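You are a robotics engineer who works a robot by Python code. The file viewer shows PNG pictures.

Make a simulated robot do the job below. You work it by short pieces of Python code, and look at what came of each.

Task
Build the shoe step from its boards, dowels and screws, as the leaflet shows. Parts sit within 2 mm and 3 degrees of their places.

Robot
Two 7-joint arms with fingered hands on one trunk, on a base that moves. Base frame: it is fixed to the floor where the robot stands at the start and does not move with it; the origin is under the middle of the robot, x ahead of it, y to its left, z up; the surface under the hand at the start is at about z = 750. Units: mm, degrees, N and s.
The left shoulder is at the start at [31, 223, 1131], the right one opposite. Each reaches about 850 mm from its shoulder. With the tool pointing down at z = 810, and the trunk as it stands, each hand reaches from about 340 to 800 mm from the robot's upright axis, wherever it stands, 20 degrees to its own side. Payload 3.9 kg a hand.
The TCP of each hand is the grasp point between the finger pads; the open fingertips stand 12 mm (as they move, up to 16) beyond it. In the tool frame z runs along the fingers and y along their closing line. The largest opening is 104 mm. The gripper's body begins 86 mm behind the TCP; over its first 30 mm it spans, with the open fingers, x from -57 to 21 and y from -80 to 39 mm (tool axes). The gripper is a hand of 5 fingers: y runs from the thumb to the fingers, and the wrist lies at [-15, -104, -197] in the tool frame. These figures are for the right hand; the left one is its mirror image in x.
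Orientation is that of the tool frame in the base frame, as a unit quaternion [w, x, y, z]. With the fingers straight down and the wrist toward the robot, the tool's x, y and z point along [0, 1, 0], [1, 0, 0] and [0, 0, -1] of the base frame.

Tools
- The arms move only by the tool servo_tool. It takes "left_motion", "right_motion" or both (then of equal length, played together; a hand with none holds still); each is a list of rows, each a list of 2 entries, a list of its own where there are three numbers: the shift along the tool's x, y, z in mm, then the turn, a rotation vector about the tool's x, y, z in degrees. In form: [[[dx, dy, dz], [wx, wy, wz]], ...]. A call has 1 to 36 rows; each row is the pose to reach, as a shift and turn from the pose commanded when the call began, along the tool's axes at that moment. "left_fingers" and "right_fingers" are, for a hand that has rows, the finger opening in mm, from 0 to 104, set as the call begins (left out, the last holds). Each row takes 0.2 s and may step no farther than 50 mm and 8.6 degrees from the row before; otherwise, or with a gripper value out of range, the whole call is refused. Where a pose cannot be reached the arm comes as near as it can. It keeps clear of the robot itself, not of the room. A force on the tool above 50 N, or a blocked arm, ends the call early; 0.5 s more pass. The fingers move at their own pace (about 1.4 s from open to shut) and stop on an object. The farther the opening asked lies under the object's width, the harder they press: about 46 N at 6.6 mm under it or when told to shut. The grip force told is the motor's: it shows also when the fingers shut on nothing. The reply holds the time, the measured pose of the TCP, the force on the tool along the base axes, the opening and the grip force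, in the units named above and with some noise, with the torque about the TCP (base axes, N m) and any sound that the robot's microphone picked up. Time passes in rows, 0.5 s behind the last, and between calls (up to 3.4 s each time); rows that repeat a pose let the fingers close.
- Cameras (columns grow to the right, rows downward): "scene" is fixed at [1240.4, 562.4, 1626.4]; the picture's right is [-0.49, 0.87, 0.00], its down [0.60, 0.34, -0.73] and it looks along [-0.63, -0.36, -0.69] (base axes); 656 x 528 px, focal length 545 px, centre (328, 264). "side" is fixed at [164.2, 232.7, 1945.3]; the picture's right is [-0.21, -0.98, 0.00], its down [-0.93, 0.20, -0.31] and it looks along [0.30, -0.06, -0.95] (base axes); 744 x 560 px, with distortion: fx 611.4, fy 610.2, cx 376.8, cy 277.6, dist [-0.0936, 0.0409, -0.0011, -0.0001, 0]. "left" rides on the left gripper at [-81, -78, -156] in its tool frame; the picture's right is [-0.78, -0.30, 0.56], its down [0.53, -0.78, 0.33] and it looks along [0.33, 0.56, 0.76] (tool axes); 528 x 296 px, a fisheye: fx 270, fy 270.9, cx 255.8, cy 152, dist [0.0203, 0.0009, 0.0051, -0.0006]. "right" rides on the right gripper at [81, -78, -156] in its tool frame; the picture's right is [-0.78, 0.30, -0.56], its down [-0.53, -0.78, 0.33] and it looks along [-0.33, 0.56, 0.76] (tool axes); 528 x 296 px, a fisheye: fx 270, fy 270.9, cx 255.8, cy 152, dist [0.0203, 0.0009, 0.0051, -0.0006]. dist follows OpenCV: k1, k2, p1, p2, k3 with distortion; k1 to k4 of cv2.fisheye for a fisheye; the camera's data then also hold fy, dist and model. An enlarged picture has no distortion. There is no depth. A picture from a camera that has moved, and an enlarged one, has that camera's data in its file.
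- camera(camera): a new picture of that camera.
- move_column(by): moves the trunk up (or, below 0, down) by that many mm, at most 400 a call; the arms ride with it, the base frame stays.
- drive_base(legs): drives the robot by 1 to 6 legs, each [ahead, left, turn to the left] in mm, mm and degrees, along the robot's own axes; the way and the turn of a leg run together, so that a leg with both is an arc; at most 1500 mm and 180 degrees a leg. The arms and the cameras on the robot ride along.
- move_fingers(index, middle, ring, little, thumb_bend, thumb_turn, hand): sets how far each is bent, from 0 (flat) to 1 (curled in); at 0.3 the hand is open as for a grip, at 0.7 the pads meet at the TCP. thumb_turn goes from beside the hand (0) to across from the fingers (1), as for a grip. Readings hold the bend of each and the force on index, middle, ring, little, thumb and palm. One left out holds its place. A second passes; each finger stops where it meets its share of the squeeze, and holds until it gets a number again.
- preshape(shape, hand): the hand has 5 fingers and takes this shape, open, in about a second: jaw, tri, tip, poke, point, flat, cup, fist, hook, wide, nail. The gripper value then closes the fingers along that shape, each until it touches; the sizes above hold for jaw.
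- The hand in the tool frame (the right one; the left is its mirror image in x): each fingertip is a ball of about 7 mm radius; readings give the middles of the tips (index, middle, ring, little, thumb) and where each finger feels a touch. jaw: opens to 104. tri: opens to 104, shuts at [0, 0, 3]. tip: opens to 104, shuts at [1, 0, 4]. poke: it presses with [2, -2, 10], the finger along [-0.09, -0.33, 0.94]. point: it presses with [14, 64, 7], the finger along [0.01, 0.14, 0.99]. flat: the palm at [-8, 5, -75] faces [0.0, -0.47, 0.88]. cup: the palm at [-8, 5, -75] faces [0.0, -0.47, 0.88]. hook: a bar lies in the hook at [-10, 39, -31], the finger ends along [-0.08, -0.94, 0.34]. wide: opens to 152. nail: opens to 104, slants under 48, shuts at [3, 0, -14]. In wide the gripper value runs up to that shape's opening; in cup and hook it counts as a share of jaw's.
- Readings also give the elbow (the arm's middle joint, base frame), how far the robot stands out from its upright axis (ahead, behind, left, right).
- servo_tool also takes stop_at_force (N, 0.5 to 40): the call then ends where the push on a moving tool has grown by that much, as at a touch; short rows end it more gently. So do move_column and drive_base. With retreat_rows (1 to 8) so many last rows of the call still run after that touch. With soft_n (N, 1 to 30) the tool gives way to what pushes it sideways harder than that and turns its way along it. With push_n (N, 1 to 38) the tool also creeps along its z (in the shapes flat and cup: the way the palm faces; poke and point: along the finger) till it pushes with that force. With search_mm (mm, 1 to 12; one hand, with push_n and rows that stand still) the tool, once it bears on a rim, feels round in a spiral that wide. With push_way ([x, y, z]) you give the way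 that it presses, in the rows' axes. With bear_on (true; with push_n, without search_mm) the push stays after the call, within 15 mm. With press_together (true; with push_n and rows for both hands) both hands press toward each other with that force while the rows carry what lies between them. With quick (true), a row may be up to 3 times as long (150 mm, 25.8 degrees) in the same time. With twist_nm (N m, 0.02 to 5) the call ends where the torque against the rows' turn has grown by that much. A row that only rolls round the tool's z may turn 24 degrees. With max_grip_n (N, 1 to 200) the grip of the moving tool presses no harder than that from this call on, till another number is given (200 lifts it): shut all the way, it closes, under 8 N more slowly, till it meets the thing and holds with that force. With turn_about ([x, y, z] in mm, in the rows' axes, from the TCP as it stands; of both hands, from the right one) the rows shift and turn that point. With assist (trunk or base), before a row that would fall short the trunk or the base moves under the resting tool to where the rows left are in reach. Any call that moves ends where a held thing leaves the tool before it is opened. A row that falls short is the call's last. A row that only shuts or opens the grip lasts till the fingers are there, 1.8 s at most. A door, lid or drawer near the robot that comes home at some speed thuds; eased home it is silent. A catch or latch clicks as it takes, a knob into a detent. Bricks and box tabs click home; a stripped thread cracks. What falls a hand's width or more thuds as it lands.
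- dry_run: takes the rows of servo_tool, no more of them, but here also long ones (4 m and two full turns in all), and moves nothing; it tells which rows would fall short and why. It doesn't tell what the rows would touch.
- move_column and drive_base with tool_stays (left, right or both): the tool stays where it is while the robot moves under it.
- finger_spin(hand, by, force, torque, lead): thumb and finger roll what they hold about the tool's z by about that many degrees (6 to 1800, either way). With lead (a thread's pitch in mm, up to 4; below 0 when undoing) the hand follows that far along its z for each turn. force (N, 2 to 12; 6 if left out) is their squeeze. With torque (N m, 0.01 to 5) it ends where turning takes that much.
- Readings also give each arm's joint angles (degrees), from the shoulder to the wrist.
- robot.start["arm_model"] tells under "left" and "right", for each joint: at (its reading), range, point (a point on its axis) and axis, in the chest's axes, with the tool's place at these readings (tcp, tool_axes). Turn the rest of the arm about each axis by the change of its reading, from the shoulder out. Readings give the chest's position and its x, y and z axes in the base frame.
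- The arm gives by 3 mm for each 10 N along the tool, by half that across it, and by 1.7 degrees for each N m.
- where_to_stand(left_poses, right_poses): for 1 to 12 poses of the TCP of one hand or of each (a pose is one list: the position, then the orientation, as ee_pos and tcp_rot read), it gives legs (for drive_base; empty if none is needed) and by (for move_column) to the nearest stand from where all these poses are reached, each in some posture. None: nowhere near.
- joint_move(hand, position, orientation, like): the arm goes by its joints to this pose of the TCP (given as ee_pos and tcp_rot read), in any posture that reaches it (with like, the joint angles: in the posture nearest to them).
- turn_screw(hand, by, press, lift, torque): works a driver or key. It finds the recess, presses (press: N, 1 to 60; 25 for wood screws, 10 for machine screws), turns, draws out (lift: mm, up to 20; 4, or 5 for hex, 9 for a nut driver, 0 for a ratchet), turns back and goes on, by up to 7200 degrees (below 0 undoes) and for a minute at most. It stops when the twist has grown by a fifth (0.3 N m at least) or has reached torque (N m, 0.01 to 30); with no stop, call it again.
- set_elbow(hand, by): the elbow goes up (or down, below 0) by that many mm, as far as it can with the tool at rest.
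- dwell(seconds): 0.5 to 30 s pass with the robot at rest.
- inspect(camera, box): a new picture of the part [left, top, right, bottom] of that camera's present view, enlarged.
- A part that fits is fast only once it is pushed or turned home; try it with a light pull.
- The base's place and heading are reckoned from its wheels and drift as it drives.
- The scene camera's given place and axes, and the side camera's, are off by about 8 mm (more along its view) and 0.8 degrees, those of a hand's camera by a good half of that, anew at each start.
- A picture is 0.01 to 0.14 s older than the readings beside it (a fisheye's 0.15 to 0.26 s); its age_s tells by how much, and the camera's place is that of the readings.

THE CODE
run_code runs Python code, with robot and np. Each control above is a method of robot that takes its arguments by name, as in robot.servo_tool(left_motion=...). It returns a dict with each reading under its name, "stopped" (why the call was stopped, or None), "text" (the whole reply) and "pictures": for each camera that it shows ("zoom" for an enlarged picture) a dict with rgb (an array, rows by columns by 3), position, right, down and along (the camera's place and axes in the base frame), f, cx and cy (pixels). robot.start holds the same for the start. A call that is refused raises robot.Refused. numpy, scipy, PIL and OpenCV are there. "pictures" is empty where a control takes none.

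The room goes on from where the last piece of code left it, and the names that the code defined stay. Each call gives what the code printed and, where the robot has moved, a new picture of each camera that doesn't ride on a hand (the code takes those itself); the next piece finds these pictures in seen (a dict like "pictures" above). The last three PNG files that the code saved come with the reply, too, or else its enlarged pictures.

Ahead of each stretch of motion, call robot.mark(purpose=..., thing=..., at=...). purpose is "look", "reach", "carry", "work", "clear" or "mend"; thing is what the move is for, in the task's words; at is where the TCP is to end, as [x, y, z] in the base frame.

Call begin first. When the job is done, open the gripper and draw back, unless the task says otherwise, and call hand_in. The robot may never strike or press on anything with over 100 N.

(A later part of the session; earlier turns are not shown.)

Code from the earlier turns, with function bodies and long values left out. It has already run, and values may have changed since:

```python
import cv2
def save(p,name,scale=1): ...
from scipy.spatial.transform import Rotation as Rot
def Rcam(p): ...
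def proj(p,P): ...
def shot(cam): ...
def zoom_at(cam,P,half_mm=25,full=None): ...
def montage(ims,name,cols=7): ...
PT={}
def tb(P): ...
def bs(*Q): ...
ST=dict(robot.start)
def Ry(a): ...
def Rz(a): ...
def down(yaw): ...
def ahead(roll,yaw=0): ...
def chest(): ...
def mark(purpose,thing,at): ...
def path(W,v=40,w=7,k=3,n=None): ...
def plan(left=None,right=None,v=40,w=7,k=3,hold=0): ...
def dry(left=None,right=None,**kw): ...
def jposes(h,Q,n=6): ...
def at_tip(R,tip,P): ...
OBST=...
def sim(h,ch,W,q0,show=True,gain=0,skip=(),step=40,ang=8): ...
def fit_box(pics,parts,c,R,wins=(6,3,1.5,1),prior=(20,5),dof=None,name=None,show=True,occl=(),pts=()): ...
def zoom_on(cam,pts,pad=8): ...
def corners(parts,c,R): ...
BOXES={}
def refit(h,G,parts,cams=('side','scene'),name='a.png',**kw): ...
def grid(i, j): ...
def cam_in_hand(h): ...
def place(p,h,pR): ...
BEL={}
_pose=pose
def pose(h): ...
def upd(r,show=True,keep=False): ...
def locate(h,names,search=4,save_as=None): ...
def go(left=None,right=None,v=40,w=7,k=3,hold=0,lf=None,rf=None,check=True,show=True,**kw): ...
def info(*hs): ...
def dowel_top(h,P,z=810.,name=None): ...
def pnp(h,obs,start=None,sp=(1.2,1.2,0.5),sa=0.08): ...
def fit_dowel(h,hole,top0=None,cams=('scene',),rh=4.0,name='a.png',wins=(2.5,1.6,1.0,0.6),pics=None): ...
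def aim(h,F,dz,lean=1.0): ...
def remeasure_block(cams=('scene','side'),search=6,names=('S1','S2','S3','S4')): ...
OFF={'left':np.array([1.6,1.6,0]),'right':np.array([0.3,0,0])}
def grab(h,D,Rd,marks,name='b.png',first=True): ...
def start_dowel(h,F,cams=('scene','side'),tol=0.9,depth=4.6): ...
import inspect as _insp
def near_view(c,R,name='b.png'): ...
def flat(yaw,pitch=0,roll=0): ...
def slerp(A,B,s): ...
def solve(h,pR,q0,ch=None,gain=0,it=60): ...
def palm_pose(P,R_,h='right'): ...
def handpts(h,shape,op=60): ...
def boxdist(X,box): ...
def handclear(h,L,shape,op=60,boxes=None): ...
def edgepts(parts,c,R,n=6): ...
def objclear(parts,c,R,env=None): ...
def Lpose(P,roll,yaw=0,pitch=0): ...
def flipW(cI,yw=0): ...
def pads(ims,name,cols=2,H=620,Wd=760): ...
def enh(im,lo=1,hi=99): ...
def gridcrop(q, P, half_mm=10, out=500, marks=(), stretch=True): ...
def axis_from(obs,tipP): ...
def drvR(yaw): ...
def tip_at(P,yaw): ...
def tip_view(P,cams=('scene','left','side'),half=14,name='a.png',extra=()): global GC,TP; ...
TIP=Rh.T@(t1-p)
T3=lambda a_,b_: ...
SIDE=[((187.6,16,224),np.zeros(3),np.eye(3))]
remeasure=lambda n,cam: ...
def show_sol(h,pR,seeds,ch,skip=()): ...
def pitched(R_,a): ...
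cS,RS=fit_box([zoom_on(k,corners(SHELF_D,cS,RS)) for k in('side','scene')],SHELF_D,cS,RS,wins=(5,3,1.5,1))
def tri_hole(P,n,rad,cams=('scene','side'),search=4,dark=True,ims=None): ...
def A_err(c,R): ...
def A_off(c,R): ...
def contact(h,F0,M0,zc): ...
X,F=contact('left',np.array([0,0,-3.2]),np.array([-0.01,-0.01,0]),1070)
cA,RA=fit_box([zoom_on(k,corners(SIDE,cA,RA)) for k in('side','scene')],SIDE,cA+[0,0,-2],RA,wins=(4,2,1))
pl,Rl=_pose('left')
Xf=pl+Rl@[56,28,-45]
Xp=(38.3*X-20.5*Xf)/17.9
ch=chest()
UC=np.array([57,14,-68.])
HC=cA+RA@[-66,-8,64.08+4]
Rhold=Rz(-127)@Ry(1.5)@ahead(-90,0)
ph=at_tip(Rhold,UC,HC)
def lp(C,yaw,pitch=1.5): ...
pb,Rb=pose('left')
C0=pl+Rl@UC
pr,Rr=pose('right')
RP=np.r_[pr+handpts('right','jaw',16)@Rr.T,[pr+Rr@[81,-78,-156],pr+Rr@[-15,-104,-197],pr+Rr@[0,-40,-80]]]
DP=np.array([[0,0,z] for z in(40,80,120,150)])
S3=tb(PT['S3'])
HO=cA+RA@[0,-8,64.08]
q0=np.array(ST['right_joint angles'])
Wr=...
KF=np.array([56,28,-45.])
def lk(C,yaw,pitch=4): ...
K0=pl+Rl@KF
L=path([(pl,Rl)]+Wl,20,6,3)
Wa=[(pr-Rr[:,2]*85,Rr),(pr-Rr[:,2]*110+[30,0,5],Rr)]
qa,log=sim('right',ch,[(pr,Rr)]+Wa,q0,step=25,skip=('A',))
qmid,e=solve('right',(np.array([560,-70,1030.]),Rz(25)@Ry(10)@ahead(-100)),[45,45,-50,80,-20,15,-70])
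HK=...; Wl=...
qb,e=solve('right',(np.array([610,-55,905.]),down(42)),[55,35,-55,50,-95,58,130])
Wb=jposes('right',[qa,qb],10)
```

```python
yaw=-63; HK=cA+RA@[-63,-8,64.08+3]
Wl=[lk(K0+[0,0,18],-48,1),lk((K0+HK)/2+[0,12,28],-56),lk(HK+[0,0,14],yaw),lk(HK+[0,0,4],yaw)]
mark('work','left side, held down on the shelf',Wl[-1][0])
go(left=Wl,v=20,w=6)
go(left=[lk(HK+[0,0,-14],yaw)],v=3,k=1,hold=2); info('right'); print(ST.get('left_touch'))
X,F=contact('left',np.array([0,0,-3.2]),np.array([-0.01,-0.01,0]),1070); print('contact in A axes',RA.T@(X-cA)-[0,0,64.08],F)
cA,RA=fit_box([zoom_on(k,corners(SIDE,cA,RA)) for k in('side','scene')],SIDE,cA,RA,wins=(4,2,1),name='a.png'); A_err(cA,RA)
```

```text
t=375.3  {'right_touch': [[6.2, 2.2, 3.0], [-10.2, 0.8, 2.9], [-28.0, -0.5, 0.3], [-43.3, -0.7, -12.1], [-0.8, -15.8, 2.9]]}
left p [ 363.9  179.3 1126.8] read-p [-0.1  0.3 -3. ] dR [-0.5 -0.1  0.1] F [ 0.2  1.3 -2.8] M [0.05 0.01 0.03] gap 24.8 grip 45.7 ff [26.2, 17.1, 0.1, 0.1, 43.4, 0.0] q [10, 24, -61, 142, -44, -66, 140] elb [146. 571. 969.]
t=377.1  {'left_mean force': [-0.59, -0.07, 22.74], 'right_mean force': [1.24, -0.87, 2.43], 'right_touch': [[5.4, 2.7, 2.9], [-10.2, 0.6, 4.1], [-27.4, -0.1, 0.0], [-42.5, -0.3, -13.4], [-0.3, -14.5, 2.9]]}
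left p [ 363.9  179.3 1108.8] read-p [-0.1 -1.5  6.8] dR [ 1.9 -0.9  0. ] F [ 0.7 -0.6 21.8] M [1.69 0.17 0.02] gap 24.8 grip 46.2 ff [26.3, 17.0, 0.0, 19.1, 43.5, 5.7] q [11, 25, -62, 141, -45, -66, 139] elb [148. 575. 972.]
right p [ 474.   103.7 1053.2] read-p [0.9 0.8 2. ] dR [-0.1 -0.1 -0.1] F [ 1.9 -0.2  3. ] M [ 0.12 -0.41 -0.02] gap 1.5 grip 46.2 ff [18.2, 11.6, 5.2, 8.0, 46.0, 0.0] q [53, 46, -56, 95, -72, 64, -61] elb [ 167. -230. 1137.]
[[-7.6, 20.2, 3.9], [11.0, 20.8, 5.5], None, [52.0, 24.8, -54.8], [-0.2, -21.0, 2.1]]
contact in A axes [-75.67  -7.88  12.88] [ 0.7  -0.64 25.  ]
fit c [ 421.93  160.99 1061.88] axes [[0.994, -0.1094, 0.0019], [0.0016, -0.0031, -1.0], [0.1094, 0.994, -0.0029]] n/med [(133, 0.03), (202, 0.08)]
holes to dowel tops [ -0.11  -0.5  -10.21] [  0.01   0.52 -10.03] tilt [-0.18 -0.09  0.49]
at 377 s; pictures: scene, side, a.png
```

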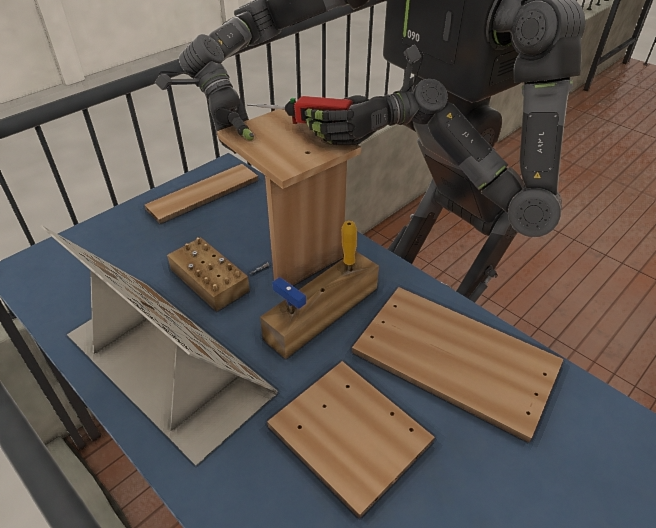

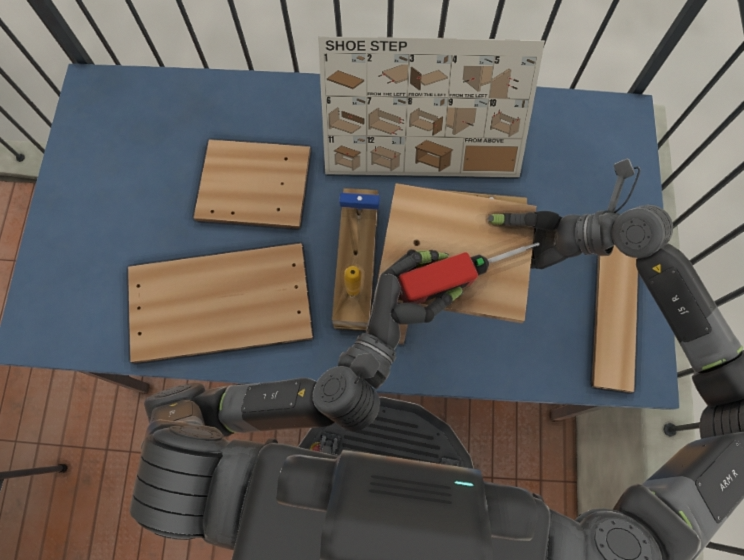

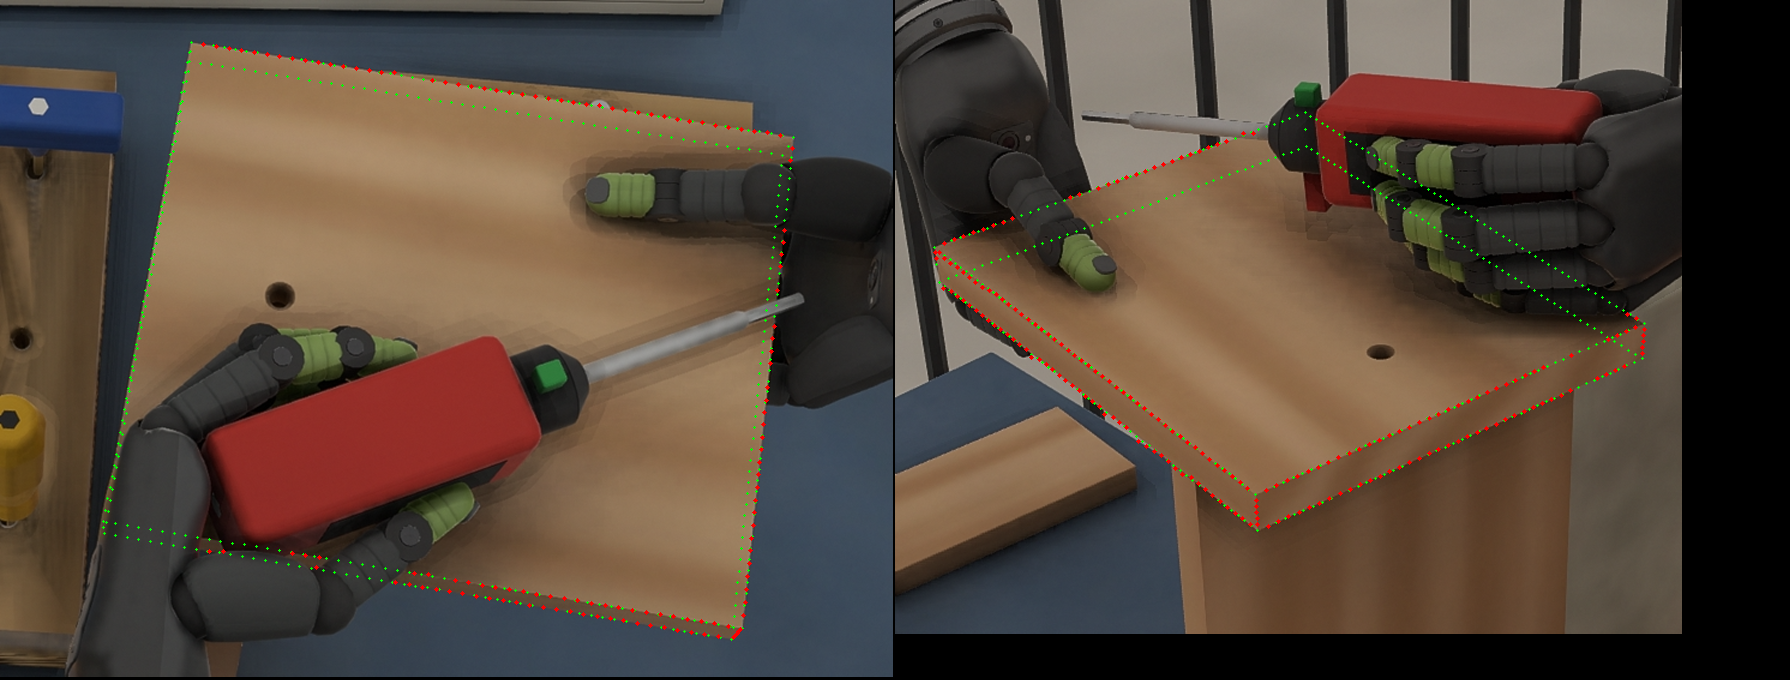

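```python
import time
a=shot('scene'); b=shot('side'); save(a,'a.png',1.8); save(b,'b.png',1.6)
info()
print(OFF, qa if 'qa' in globals() else None, qb if 'qb' in globals() else None)
print([ (np.round(p),) for p,R in Wa])
print(cS,cA); print(RA.round(3))
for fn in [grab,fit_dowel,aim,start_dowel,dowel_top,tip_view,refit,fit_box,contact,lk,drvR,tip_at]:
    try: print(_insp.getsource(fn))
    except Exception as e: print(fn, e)
```

```text
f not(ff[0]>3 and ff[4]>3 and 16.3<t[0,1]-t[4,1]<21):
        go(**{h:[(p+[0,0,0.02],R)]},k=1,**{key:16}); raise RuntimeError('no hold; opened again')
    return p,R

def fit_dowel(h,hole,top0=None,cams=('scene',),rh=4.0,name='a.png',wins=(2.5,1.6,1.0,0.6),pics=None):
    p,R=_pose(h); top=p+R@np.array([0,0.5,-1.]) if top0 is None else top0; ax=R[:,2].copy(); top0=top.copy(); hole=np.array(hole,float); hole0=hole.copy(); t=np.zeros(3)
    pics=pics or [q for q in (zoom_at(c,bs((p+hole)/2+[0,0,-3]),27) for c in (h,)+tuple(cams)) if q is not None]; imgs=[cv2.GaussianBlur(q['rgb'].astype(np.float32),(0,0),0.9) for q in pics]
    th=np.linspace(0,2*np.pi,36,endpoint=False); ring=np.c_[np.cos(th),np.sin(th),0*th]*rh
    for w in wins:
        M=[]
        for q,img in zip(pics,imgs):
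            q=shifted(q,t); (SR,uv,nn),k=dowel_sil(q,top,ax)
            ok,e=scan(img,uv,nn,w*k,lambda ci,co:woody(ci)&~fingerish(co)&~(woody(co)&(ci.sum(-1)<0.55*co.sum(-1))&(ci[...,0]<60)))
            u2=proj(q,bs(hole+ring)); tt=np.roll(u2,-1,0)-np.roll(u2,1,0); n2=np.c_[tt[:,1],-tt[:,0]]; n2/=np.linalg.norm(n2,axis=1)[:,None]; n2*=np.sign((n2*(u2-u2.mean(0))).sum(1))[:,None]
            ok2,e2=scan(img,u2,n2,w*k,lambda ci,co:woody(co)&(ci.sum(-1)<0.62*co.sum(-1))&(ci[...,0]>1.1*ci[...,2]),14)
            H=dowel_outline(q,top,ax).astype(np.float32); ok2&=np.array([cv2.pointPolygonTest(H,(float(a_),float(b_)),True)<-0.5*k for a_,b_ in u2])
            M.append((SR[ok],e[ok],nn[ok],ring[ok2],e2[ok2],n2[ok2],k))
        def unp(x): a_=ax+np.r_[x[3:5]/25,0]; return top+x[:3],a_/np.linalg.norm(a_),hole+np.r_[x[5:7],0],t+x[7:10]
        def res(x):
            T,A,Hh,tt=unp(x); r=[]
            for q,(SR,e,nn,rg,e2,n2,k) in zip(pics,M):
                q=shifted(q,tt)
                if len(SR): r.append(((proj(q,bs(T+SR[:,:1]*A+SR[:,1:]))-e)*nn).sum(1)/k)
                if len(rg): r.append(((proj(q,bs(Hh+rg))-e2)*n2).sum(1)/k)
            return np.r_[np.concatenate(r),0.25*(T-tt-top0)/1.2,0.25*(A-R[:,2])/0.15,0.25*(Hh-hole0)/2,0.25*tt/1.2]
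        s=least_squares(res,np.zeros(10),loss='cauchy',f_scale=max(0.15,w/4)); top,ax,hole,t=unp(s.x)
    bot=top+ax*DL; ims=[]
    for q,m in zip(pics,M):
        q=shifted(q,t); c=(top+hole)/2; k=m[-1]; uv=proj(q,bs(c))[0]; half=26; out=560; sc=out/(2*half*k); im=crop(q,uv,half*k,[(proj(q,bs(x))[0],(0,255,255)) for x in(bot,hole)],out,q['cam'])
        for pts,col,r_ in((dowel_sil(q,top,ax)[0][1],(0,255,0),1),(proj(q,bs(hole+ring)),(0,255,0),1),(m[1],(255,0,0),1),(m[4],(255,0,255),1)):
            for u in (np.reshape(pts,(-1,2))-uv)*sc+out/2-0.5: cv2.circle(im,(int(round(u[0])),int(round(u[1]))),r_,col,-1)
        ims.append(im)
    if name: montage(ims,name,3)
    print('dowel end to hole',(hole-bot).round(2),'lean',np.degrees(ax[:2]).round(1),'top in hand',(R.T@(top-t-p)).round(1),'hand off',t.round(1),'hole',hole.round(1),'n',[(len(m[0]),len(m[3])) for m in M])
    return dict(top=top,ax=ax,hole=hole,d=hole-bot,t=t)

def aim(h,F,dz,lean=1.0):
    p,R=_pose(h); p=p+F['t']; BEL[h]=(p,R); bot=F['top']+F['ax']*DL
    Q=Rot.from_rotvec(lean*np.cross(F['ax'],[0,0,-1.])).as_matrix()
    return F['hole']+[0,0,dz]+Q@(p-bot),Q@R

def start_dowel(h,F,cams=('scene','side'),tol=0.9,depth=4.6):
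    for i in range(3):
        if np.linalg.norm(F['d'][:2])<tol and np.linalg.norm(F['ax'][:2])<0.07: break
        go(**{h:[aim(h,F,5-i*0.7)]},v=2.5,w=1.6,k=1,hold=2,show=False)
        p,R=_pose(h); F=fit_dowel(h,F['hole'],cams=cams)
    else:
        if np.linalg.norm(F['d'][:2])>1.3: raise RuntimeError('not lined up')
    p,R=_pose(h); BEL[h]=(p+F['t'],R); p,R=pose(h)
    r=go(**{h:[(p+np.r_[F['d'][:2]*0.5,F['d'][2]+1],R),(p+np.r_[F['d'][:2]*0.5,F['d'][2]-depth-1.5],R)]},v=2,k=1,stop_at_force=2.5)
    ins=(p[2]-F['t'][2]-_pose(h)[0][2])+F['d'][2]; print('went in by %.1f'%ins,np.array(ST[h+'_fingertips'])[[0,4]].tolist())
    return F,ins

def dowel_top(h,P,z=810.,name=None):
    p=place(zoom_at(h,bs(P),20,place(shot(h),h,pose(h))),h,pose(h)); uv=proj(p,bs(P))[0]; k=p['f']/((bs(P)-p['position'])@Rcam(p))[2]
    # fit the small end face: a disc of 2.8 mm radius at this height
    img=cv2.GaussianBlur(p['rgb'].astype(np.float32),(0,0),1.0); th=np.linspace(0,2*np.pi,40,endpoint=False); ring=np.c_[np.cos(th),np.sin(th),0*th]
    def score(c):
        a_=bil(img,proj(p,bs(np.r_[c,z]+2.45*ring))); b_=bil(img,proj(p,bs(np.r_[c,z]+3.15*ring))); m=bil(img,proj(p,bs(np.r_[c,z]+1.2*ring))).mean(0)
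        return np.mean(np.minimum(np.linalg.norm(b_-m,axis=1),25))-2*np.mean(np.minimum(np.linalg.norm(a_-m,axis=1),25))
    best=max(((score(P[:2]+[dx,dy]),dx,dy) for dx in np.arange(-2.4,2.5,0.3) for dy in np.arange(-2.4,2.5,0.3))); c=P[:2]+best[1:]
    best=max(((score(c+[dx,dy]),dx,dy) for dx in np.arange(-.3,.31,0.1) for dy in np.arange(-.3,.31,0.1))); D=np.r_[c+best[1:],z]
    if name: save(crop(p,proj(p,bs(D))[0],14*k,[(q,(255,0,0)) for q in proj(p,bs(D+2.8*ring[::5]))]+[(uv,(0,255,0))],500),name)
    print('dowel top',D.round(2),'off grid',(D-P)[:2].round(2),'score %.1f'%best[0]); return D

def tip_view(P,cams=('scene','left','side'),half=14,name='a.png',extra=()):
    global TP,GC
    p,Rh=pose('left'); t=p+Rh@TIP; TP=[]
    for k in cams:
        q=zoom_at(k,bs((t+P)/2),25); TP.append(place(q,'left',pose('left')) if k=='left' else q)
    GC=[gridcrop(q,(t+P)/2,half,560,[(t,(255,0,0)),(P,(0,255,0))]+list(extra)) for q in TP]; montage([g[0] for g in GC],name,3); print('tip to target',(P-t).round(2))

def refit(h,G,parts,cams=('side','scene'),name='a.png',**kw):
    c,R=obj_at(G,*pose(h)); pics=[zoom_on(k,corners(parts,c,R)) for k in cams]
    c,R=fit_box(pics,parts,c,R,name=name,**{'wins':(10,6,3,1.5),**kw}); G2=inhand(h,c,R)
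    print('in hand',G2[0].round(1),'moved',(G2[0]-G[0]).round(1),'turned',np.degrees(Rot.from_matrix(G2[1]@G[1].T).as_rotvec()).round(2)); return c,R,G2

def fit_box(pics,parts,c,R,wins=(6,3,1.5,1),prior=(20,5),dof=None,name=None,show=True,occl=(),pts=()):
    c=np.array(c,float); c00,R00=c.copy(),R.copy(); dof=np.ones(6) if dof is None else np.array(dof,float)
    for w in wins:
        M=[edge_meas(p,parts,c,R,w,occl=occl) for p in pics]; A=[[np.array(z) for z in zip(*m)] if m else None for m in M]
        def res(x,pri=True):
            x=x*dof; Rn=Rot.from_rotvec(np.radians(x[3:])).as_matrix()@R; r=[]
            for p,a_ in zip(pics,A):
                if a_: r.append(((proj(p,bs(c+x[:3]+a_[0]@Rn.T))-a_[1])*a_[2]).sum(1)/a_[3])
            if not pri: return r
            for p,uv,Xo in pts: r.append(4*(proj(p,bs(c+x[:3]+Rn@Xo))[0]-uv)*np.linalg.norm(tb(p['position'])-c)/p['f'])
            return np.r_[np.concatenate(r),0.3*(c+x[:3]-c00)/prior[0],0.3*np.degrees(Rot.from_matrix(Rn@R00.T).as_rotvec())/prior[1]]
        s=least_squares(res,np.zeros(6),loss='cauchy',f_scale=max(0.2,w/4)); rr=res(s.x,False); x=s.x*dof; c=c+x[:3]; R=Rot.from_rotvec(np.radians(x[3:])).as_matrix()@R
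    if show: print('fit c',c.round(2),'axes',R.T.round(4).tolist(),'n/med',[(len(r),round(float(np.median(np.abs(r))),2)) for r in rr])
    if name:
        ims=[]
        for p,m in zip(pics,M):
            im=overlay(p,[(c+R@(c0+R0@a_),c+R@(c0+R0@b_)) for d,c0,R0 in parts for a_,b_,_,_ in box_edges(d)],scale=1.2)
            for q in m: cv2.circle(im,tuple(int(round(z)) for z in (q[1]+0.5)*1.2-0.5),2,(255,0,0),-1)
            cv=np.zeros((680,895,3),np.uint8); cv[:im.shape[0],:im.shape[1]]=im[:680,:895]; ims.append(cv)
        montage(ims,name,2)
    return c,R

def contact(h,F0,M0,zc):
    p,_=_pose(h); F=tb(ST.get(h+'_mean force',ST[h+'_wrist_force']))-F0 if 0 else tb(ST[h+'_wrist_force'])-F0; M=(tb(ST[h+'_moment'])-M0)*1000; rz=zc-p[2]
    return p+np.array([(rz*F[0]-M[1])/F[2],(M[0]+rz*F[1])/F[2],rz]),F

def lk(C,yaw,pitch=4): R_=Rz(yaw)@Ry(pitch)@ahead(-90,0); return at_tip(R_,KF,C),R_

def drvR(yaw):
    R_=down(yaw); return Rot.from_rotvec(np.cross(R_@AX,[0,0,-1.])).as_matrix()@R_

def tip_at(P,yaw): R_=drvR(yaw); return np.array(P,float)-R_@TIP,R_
at 377 s; pictures: a.png, b.png
```

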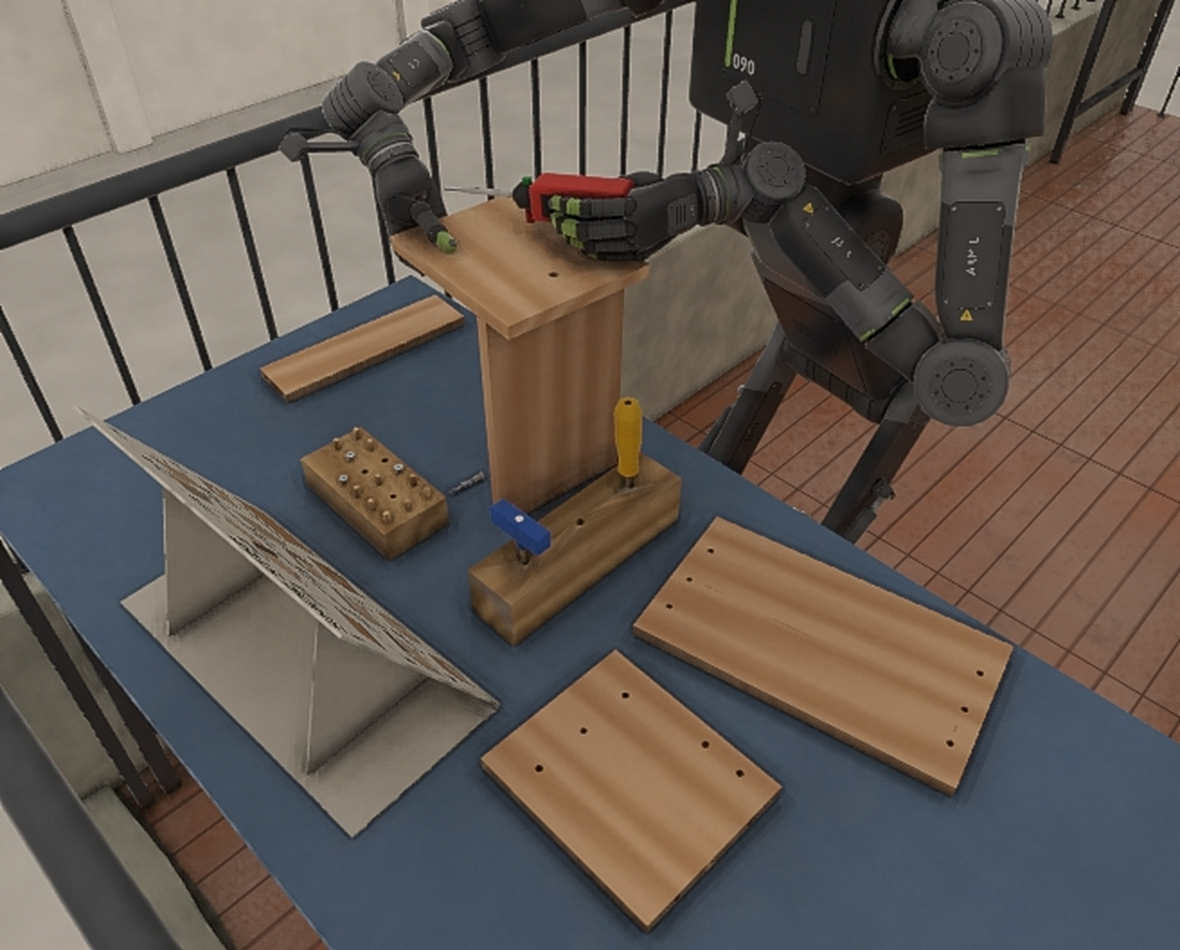

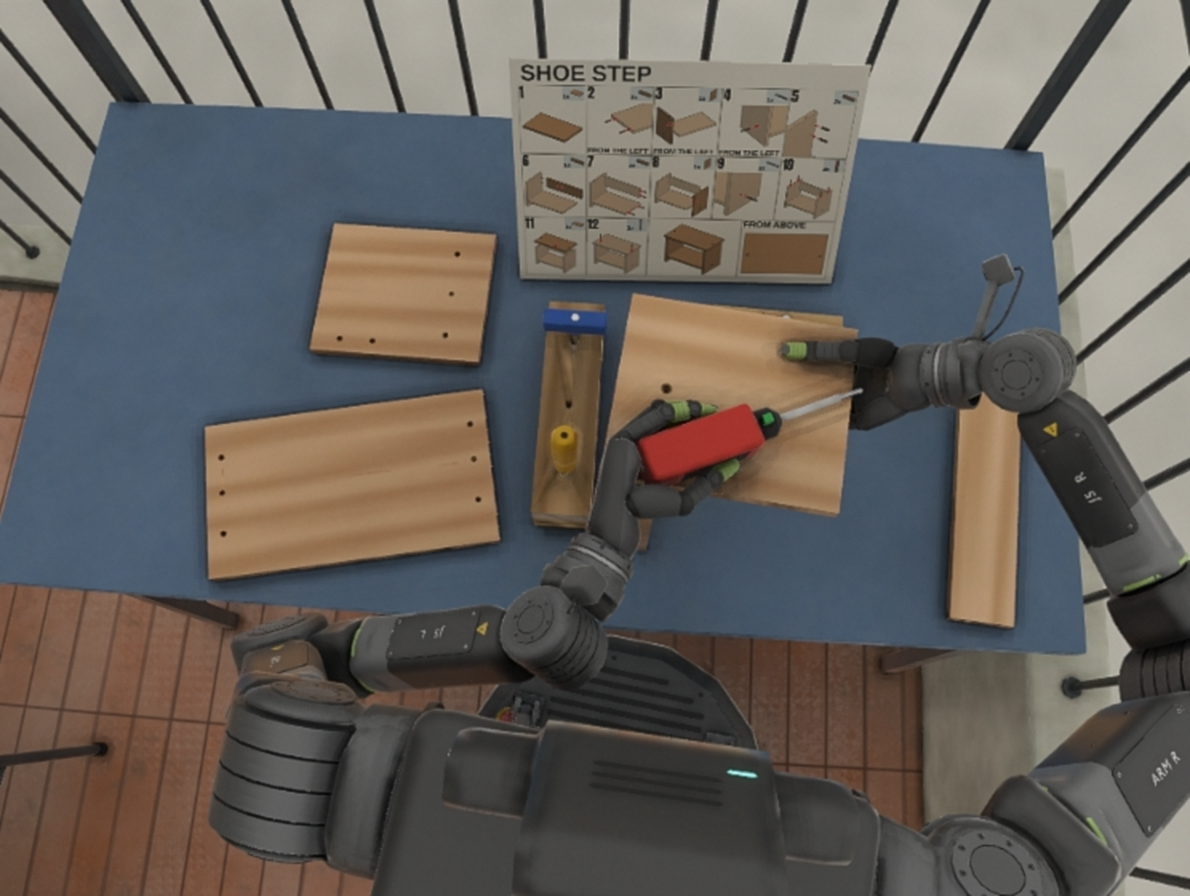

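```python
info()
print(OFF, qa if 'qa' in globals() else None, qb if 'qb' in globals() else None)
print([ (np.round(p),) for p,R in Wa])
print(cS,cA); print(RA.round(3))
print(BOXES.keys(), OBST)
```

```text
left p [ 363.9  179.3 1108.8] read-p [-0.1 -1.5  6.8] dR [ 1.9 -0.9  0. ] F [ 0.7 -0.6 21.8] M [1.69 0.17 0.02] gap 24.8 grip 46.2 ff [26.3, 17.0, 0.0, 19.1, 43.5, 5.7] q [11, 25, -62, 141, -45, -66, 139] elb [148. 575. 972.]
right p [ 474.   103.7 1053.2] read-p [0.9 0.8 2. ] dR [-0.1 -0.1 -0.1] F [ 1.9 -0.2  3. ] M [ 0.12 -0.41 -0.02] gap 1.5 grip 46.2 ff [18.2, 11.6, 5.2, 8.0, 46.0, 0.0] q [53, 46, -56, 95, -72, 64, -61] elb [ 167. -230. 1137.]
{'left': array([1.6, 1.6, 0. ]), 'right': array([0.3, 0. , 0. ])} [ 54.04  50.69 -51.75  79.74 -63.7   76.41 -76.3 ] [ 59.86  28.41 -55.95  50.36 -97.38  57.34 137.1 ]
[(array([ 464.,   19., 1054.]),), (array([ 491.,   -6., 1060.]),)]
[429.06 224.54 902.32] [ 421.93  160.99 1061.88]
[[ 0.99  0.    0.11]
 [-0.11 -0.    0.99]
 [ 0.   -1.   -0.  ]]
dict_keys(['rail', 'shelf', 'A']) {'sdrv': ((412, 330, 822), (412, 330, np.float64(933.7226126781859)), 16), 'key': ((584, 298, 878), (584, 358, 878), 15), 'rack': ((385, 330, 785), (605, 330, 785), 48), 'handrail': ((-900, -405, 1010), (1000, -405, 1010), 24), 'block': ((618, 40, 770), (618, 130, 770), 55)}
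at 377 s; pictures: none, as the robot has not moved
```

```python
p,R=pose('right'); mark('clear','left side',p)
go(right=[(p+[0,0,0.02],R)],k=1,hold=2,rf=42)
info('left')
cL0,RL0=cS.copy(),(RS.copy() if 'RS' in globals() else None)
print(RL0)
pics=[zoom_on(k,corners(SIDE,cA,RA)) for k in ('side','scene')]
cA2,RA2=fit_box(pics,SIDE,cA,RA,name='a.png',wins=(6,3,1.5))
print((cA2-cA).round(1),np.degrees(Rot.from_matrix(RA2@RA.T).as_rotvec()).round(2))
```

```text
t=380.6  {'left_mean force': [-0.1, 0.02, 21.55], 'right_mean force': [0.16, -0.11, -0.06]}
right p [ 474.   103.7 1053.2] read-p [ 3.1 -0.7  0.8] dR [-0.2  0.1 -0.2] F [-0.1 -0.1  0.1] M [ 0.02 -0.    0.03] gap 41.8 grip 0.0 ff [0.0, 0.0, 0.0, 0.0, 0.0, 0.0] q [53, 46, -56, 94, -72, 65, -61] elb [ 168. -227. 1134.]
left p [ 363.9  179.3 1108.8] read-p [-0.1 -1.4  6.9] dR [ 1.8 -0.9 -0. ] F [ 0.8 -0.6 21.7] M [1.68 0.18 0.01] gap 24.8 grip 46.8 ff [26.3, 17.0, 0.0, 18.7, 43.4, 5.7] q [11, 25, -62, 141, -45, -66, 139] elb [147. 577. 974.]
[[ 0.99  0.    0.12]
 [-0.12 -0.    0.99]
 [ 0.   -1.   -0.  ]]
fit c [ 421.97  160.93 1061.94] axes [[0.994, -0.109, 0.0018], [0.0014, -0.0037, -1.0], [0.109, 0.994, -0.0035]] n/med [(138, 0.04), (198, 0.08)]
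[ 0.  -0.1  0.1] [-0.03  0.01  0.03]
at 381 s; pictures: scene, side, a.png
```

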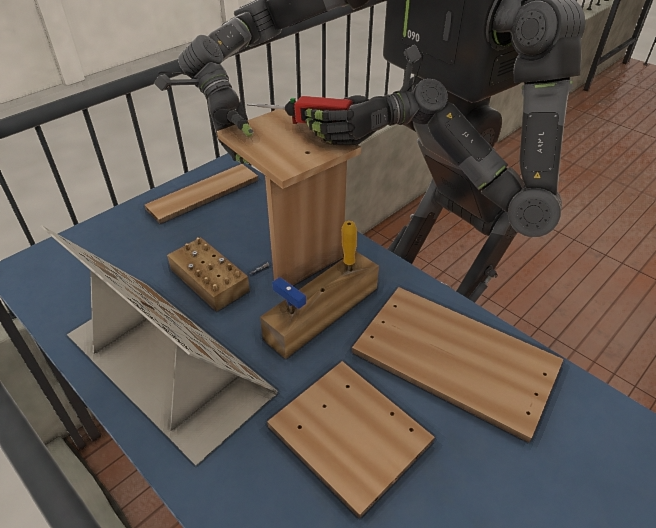

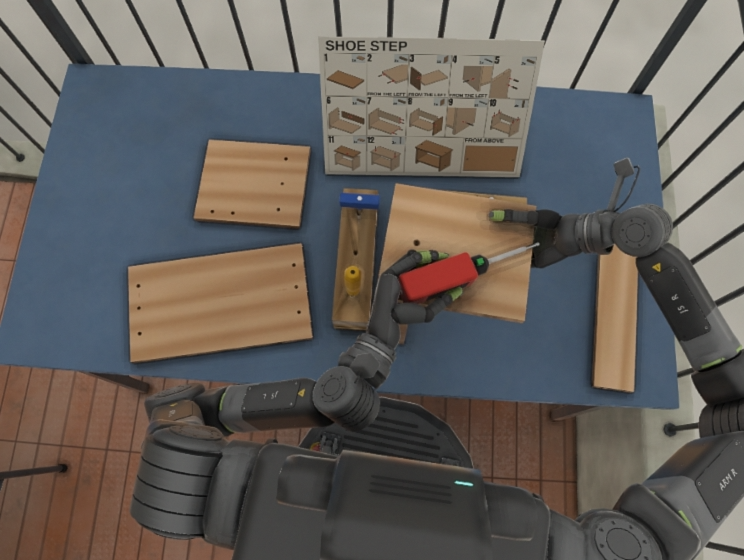

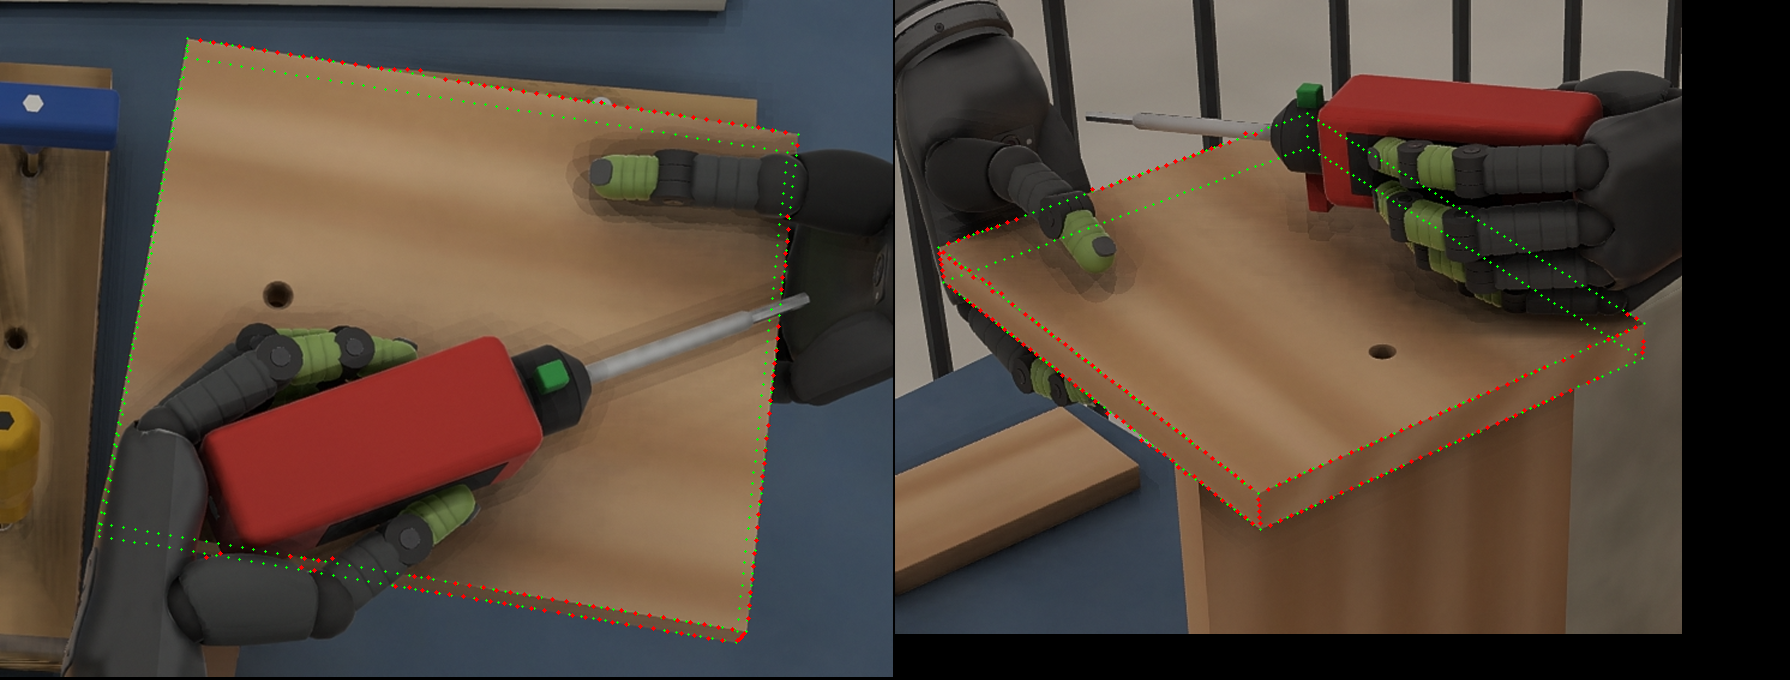

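```python
cA,RA=cA2,RA2
print(BOXES)
W=Wa+jposes('right',[qa,qb],10)
q,log=sim('right',chest(),[pose('right')]+W,np.array(ST['right_joint angles']))
L=plan(right=W,v=40,w=8.0)['right']; print(len(L))
print(handclear('right',L,'jaw',42))
dry(right=W,v=40,w=8.0)
print(tb(PT['S3']),tb(PT['S1']),tb(PT['S4']),[ (i,j,grid(i,j).round(0).tolist()) for i,j in [(0,0),(0,1),(0,4),(0,5),(1,0),(1,3),(1,5),(2,3),(2,4),(2,5)]])
```

```text
{'rail': ((303, 80, 16), array([ 422., -201.,  758.]), array([[ 1.  ,  0.09,  0.  ],
       [-0.09,  1.  , -0.  ],
       [-0.  ,  0.  ,  1.  ]])), 'shelf': ((187.6, 303, 16), array([429.06, 224.54, 902.32]), array([[ 0.99,  0.  ,  0.12],
       [-0.12, -0.  ,  0.99],
       [ 0.  , -1.  , -0.  ]])), 'A': ((187.6, 16, 224), array([ 421.27,  161.37, 1062.04]), array([[ 0.99, -0.  ,  0.12],
       [-0.12, -0.  ,  0.99],
       [-0.  , -1.  , -0.  ]]))}
  [ 464.   19. 1054.] [ 50  54 -52  89 -64  71 -73] err 0.0 elbow [ 131. -254. 1149.] clear (7, 'hand', 'A')
  [ 491.   -6. 1060.] [ 54  51 -52  79 -64  77 -77] err 0.0 elbow [ 151. -245. 1152.] clear (84, 'hand', 'A')
  [ 523.  -13. 1043.] [ 56  49 -55  77 -65  73 -56] err 0.0 elbow [ 161. -240. 1154.] clear (81, 'hand', 'A')
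  [ 550.  -25. 1023.] [ 58  48 -58  74 -67  70 -35] err 0.0 elbow [ 171. -234. 1157.] clear (78, 'hand', 'A')
  [ 571.  -38. 1002.] [ 60  46 -61  71 -68  67 -14] err 0.0 elbow [ 182. -228. 1159.] clear (74, 'hand', 'A')
  [586. -51. 982.] [ 62  44 -64  68 -70  64   8] err 0.0 elbow [ 192. -222. 1161.] clear (70, 'hand', 'A')
  [595. -62. 963.] [ 63  42 -67  65 -71  61  29] err 0.0 elbow [ 202. -214. 1163.] clear (69, 'hand', 'A')
  [599. -69. 946.] [ 65  40 -70  62 -72  58  50] err 0.0 elbow [ 212. -207. 1165.] clear (70, 'hand', 'A')
  [601. -72. 932.] [ 66  38 -72  59 -74  56  72] err 0.0 elbow [ 221. -198. 1167.] clear (76, 'hand', 'A')
  [602. -70. 920.] [ 67  36 -75  56 -75  53  93] err 0.0 elbow [ 231. -189. 1168.] clear (88, 'hand', 'A')
  [604. -63. 912.] [ 68  34 -78  53 -76  50 115] err 0.0 elbow [ 240. -179. 1170.] clear (96, 'cam', 'A')
  [610. -53. 906.] [ 69  32 -80  50 -78  48 137] err 0.0 elbow [ 249. -169. 1171.] clear (62, 'cam', 'A')
32
[3, 3, 8, 26, 36, 41, 45, 47, 49, 50, 53, 58, 64, 66, 64, 64, 66, 71, 78, 86, 96, 106, 108, 109, 112, 116, 122, 126, 127, 128, 130, 131]
dry 32 rows: ['every row is in reach']
[605.05  34.03 805.1 ] [576.18  94.87 805.1 ] [635.91  63.05 805.1 ] [(0, 0, [574.0, 5.0, 805.0]), (0, 1, [575.0, 35.0, 805.0]), (0, 4, [577.0, 125.0, 805.0]), (0, 5, [578.0, 155.0, 805.0]), (1, 0, [604.0, 4.0, 805.0]), (1, 3, [607.0, 94.0, 805.0]), (1, 5, [608.0, 154.0, 805.0]), (2, 3, [637.0, 93.0, 805.0]), (2, 4, [638.0, 123.0, 805.0]), (2, 5, [638.0, 153.0, 805.0])]
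at 381 s; pictures: scene, side
```

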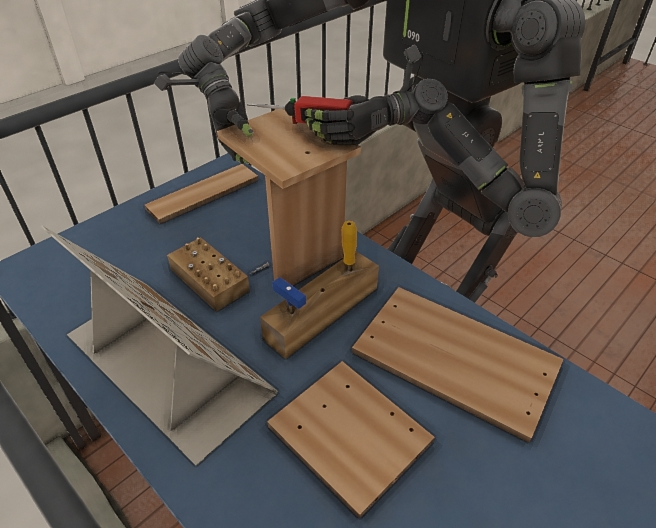

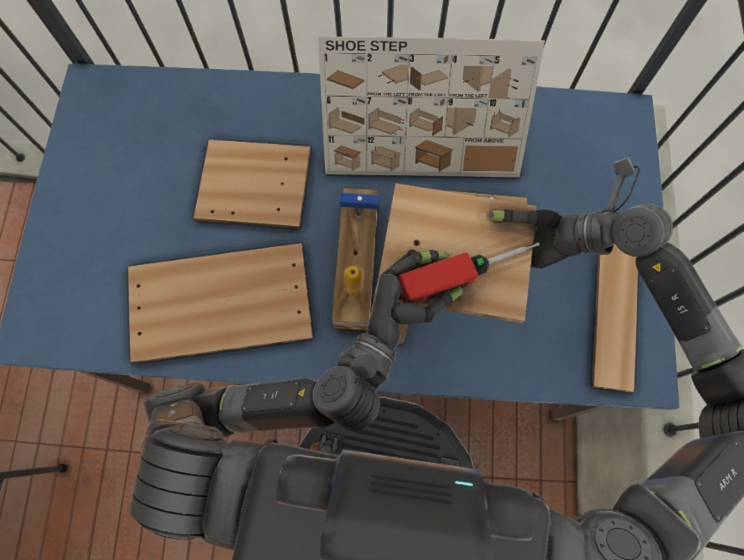

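```python
S3=tb(PT['S3']); mark('reach','screw',S3+[0,0,2])
go(right=W,v=40,w=8.0)
upd(robot.preshape(shape='tip',hand='right'))
info()
f=shot('right'); save(f,'a.png',2.2)
```

```text
t=387.4  
right p [609.6 -53.4 905.9] read-p [ 2.5 -0.7  0.2] dR [-0.4 -0.3  0.1] F [ 0.2 -0.5  0. ] M [ 0.01  0.01 -0.03] gap 41.8 grip 0.1 ff [0.0, 0.1, 0.0, 0.0, 0.0, 0.1] q [68, 31, -78, 50, -81, 49, 137] elb [ 249. -168. 1168.]
t=388.3  
left p [ 363.8  177.9 1115.7] read-p [0. 0. 0.] dR [0. 0. 0.] F [-0.8  0.3 22.1] M [1.63 0.19 0.05] gap 24.8 grip 45.9 ff [26.1, 17.1, 0.0, 19.2, 43.4, 5.7] q [11, 24, -62, 141, -45, -66, 139] elb [144. 571. 970.]
right p [611.9 -54.4 906. ] read-p [0. 0. 0.] dR [0. 0. 0.] F [ 1.  -0.1  0.5] M [ 0.02 -0.01  0.03] gap 93.6 grip 0.1 ff [0.0, 0.0, 0.0, 0.1, 0.1, 0.1] q [68, 32, -78, 51, -81, 49, 137] elb [ 249. -168. 1168.]
at 389 s; pictures: scene, side, a.png
```

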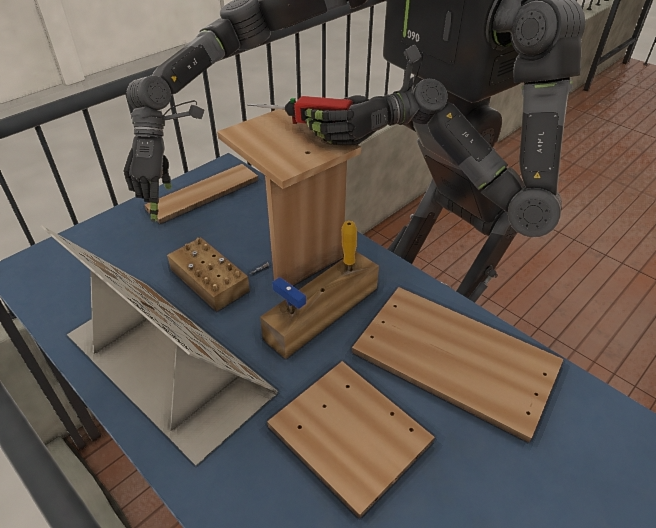

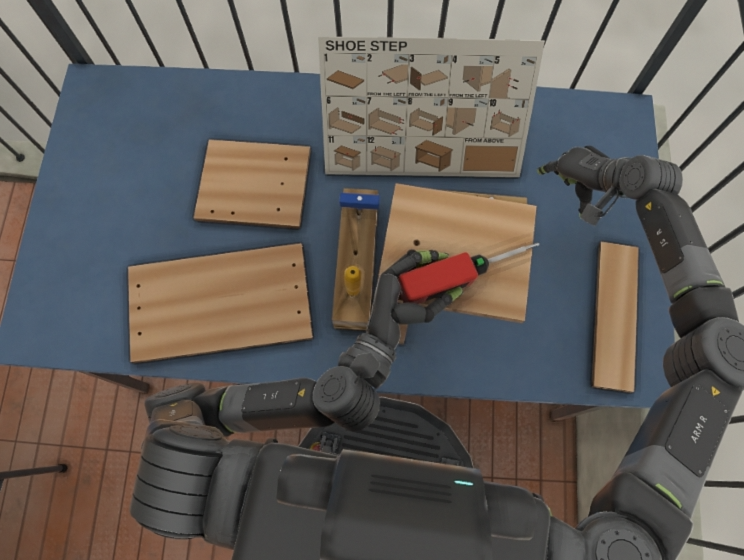

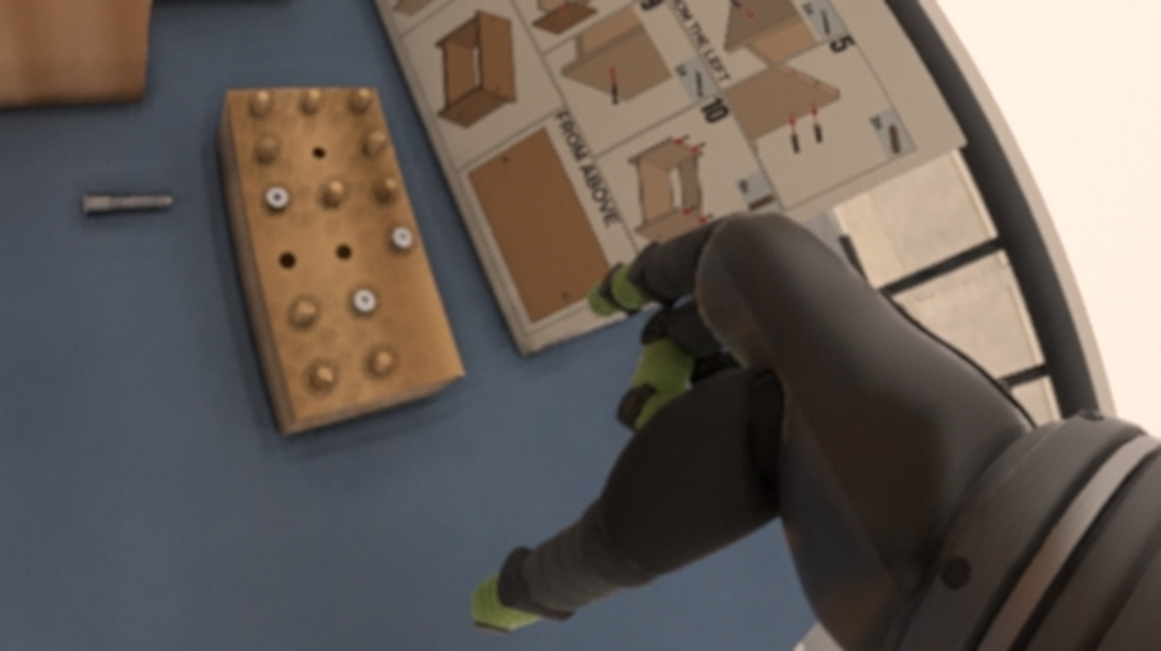

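```python
print({k:tb(v).round(0).tolist() for k,v in PT.items()})
remeasure_block(names=('S1','S3','S4'))
p0=_pose('right')
obs=locate('right',['S1','S3','S4'],search=6,save_as='a.png'); print(p0[0], BEL.get('right'))
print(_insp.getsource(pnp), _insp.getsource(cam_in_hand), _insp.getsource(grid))
```

```text
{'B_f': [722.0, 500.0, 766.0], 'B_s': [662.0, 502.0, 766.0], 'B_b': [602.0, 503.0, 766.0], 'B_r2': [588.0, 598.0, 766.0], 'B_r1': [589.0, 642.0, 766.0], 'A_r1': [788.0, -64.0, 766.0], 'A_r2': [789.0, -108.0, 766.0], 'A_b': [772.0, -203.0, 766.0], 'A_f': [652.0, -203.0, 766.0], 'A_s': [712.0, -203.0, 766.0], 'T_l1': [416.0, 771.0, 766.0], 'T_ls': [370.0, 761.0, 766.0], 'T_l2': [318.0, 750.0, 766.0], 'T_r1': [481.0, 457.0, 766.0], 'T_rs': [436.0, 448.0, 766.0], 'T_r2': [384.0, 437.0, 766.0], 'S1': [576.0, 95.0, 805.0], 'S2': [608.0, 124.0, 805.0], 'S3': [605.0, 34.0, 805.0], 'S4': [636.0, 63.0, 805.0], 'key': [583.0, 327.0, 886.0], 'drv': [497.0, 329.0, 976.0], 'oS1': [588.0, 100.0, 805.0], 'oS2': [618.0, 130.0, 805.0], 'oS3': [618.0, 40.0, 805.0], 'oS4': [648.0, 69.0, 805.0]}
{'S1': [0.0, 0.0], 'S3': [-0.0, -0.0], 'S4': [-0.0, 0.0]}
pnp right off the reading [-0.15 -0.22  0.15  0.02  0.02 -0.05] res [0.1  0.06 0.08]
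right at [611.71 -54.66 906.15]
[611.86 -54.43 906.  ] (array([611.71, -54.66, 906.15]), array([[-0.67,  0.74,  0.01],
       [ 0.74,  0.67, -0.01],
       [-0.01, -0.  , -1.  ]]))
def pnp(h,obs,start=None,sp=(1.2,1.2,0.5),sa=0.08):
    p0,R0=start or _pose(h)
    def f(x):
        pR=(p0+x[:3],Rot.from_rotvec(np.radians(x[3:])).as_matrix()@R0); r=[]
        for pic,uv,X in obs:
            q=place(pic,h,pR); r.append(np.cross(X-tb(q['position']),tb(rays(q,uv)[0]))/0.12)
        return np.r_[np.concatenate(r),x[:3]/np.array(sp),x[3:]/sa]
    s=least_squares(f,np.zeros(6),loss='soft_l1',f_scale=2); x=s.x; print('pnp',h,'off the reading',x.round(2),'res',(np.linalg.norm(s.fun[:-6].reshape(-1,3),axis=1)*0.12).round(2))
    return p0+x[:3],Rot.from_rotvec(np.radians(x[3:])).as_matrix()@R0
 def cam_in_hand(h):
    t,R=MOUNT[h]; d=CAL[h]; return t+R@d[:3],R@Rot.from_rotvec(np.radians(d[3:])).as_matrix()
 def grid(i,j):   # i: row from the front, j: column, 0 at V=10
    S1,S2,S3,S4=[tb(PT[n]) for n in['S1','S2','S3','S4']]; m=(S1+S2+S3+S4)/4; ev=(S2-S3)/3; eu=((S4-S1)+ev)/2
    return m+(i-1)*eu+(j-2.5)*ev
at 392 s; pictures: a.png
```

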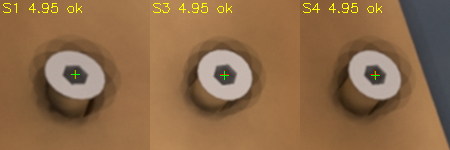

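```python
S3=tb(PT['S3']); Rd=down(42)
W=[((610,-5,850),Rd),(S3+[0,0,26],Rd),(S3+[0,0,16],Rd)]
q,log=sim('right',chest(),[pose('right')]+W+[(S3+[0,0,2],Rd)],np.array(ST['right_joint angles']))
go(right=W,v=22,k=3,hold=2,rf=18)
obs=locate('right',['S1','S3','S4'],search=4)
p,R=pose('right'); T=np.array(ST['right_fingertips']); print(T.tolist())
tips=p+T[[0,4]]@R.T
ims=[]
for k in('right','scene','side'):
    q=zoom_at(k,bs(S3+[0,0,8]),35); q=place(q,'right',pose('right')) if k=='right' else q
    im,g=gridcrop(q,S3+[0,0,8],32,600,[(t,(255,0,0)) for t in tips]+[(S3,(0,255,0))],stretch=False)
    for t in tips:
        kk=q['f']/((bs(t)-q['position'])@Rcam(q))[2]; k0=q['f']/((bs(S3+[0,0,8])-q['position'])@Rcam(q))[2]; s=600/(64*k0); u=(proj(q,bs(t))[0]-proj(q,bs(S3+[0,0,8]))[0])*s+299.5
        cv2.circle(im,(int(round(u[0])),int(round(u[1]))),int(round(7*kk*s)),(255,0,0),1)
    ims.append(im)
montage(ims,'a.png',3)
```

```text
[610.  -5. 850.] [ 64  25 -79  46 -82  43 138] err 0.0 elbow [ 258. -135. 1139.] clear (38, 'cam', 'A')
  [605.  34. 831.] [ 63  22 -82  48 -86  39 143] err 0.0 elbow [ 262. -121. 1130.] clear (38, 'cam', 'A')
  [605.  34. 821.] [ 62  21 -81  46 -85  39 141] err 0.0 elbow [ 262. -115. 1125.] clear (35, 'hand', 'block')
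  [605.  34. 807.] [ 60  19 -80  42 -84  38 138] err 0.0 elbow [ 262. -105. 1117.] clear (21, 'hand', 'block')
t=396.8  {'left_mean force': [-0.54, -0.14, 21.7], 'right_mean force': [-0.17, 0.19, -0.35]}
right p [605.   34.  821.1] read-p [-1.4  2.7 -0.4] dR [0.1 0.3 0.1] F [0.5 0.  0. ] M [0. 0. 0.] gap 17.8 grip 0.0 ff [0.0, 0.0, 0.0, 0.1, 0.1, 0.0] q [62, 21, -81, 46, -85, 39, 142] elb [ 263. -113. 1125.]
too few sightings
[[0.4, 14.6, 4.5], [-9.0, -4.2, -46.7], [-25.2, -6.8, -55.2], [-36.0, -8.4, -61.8], [-0.4, -17.2, 2.7]]
at 397 s; pictures: scene, side, a.png
```

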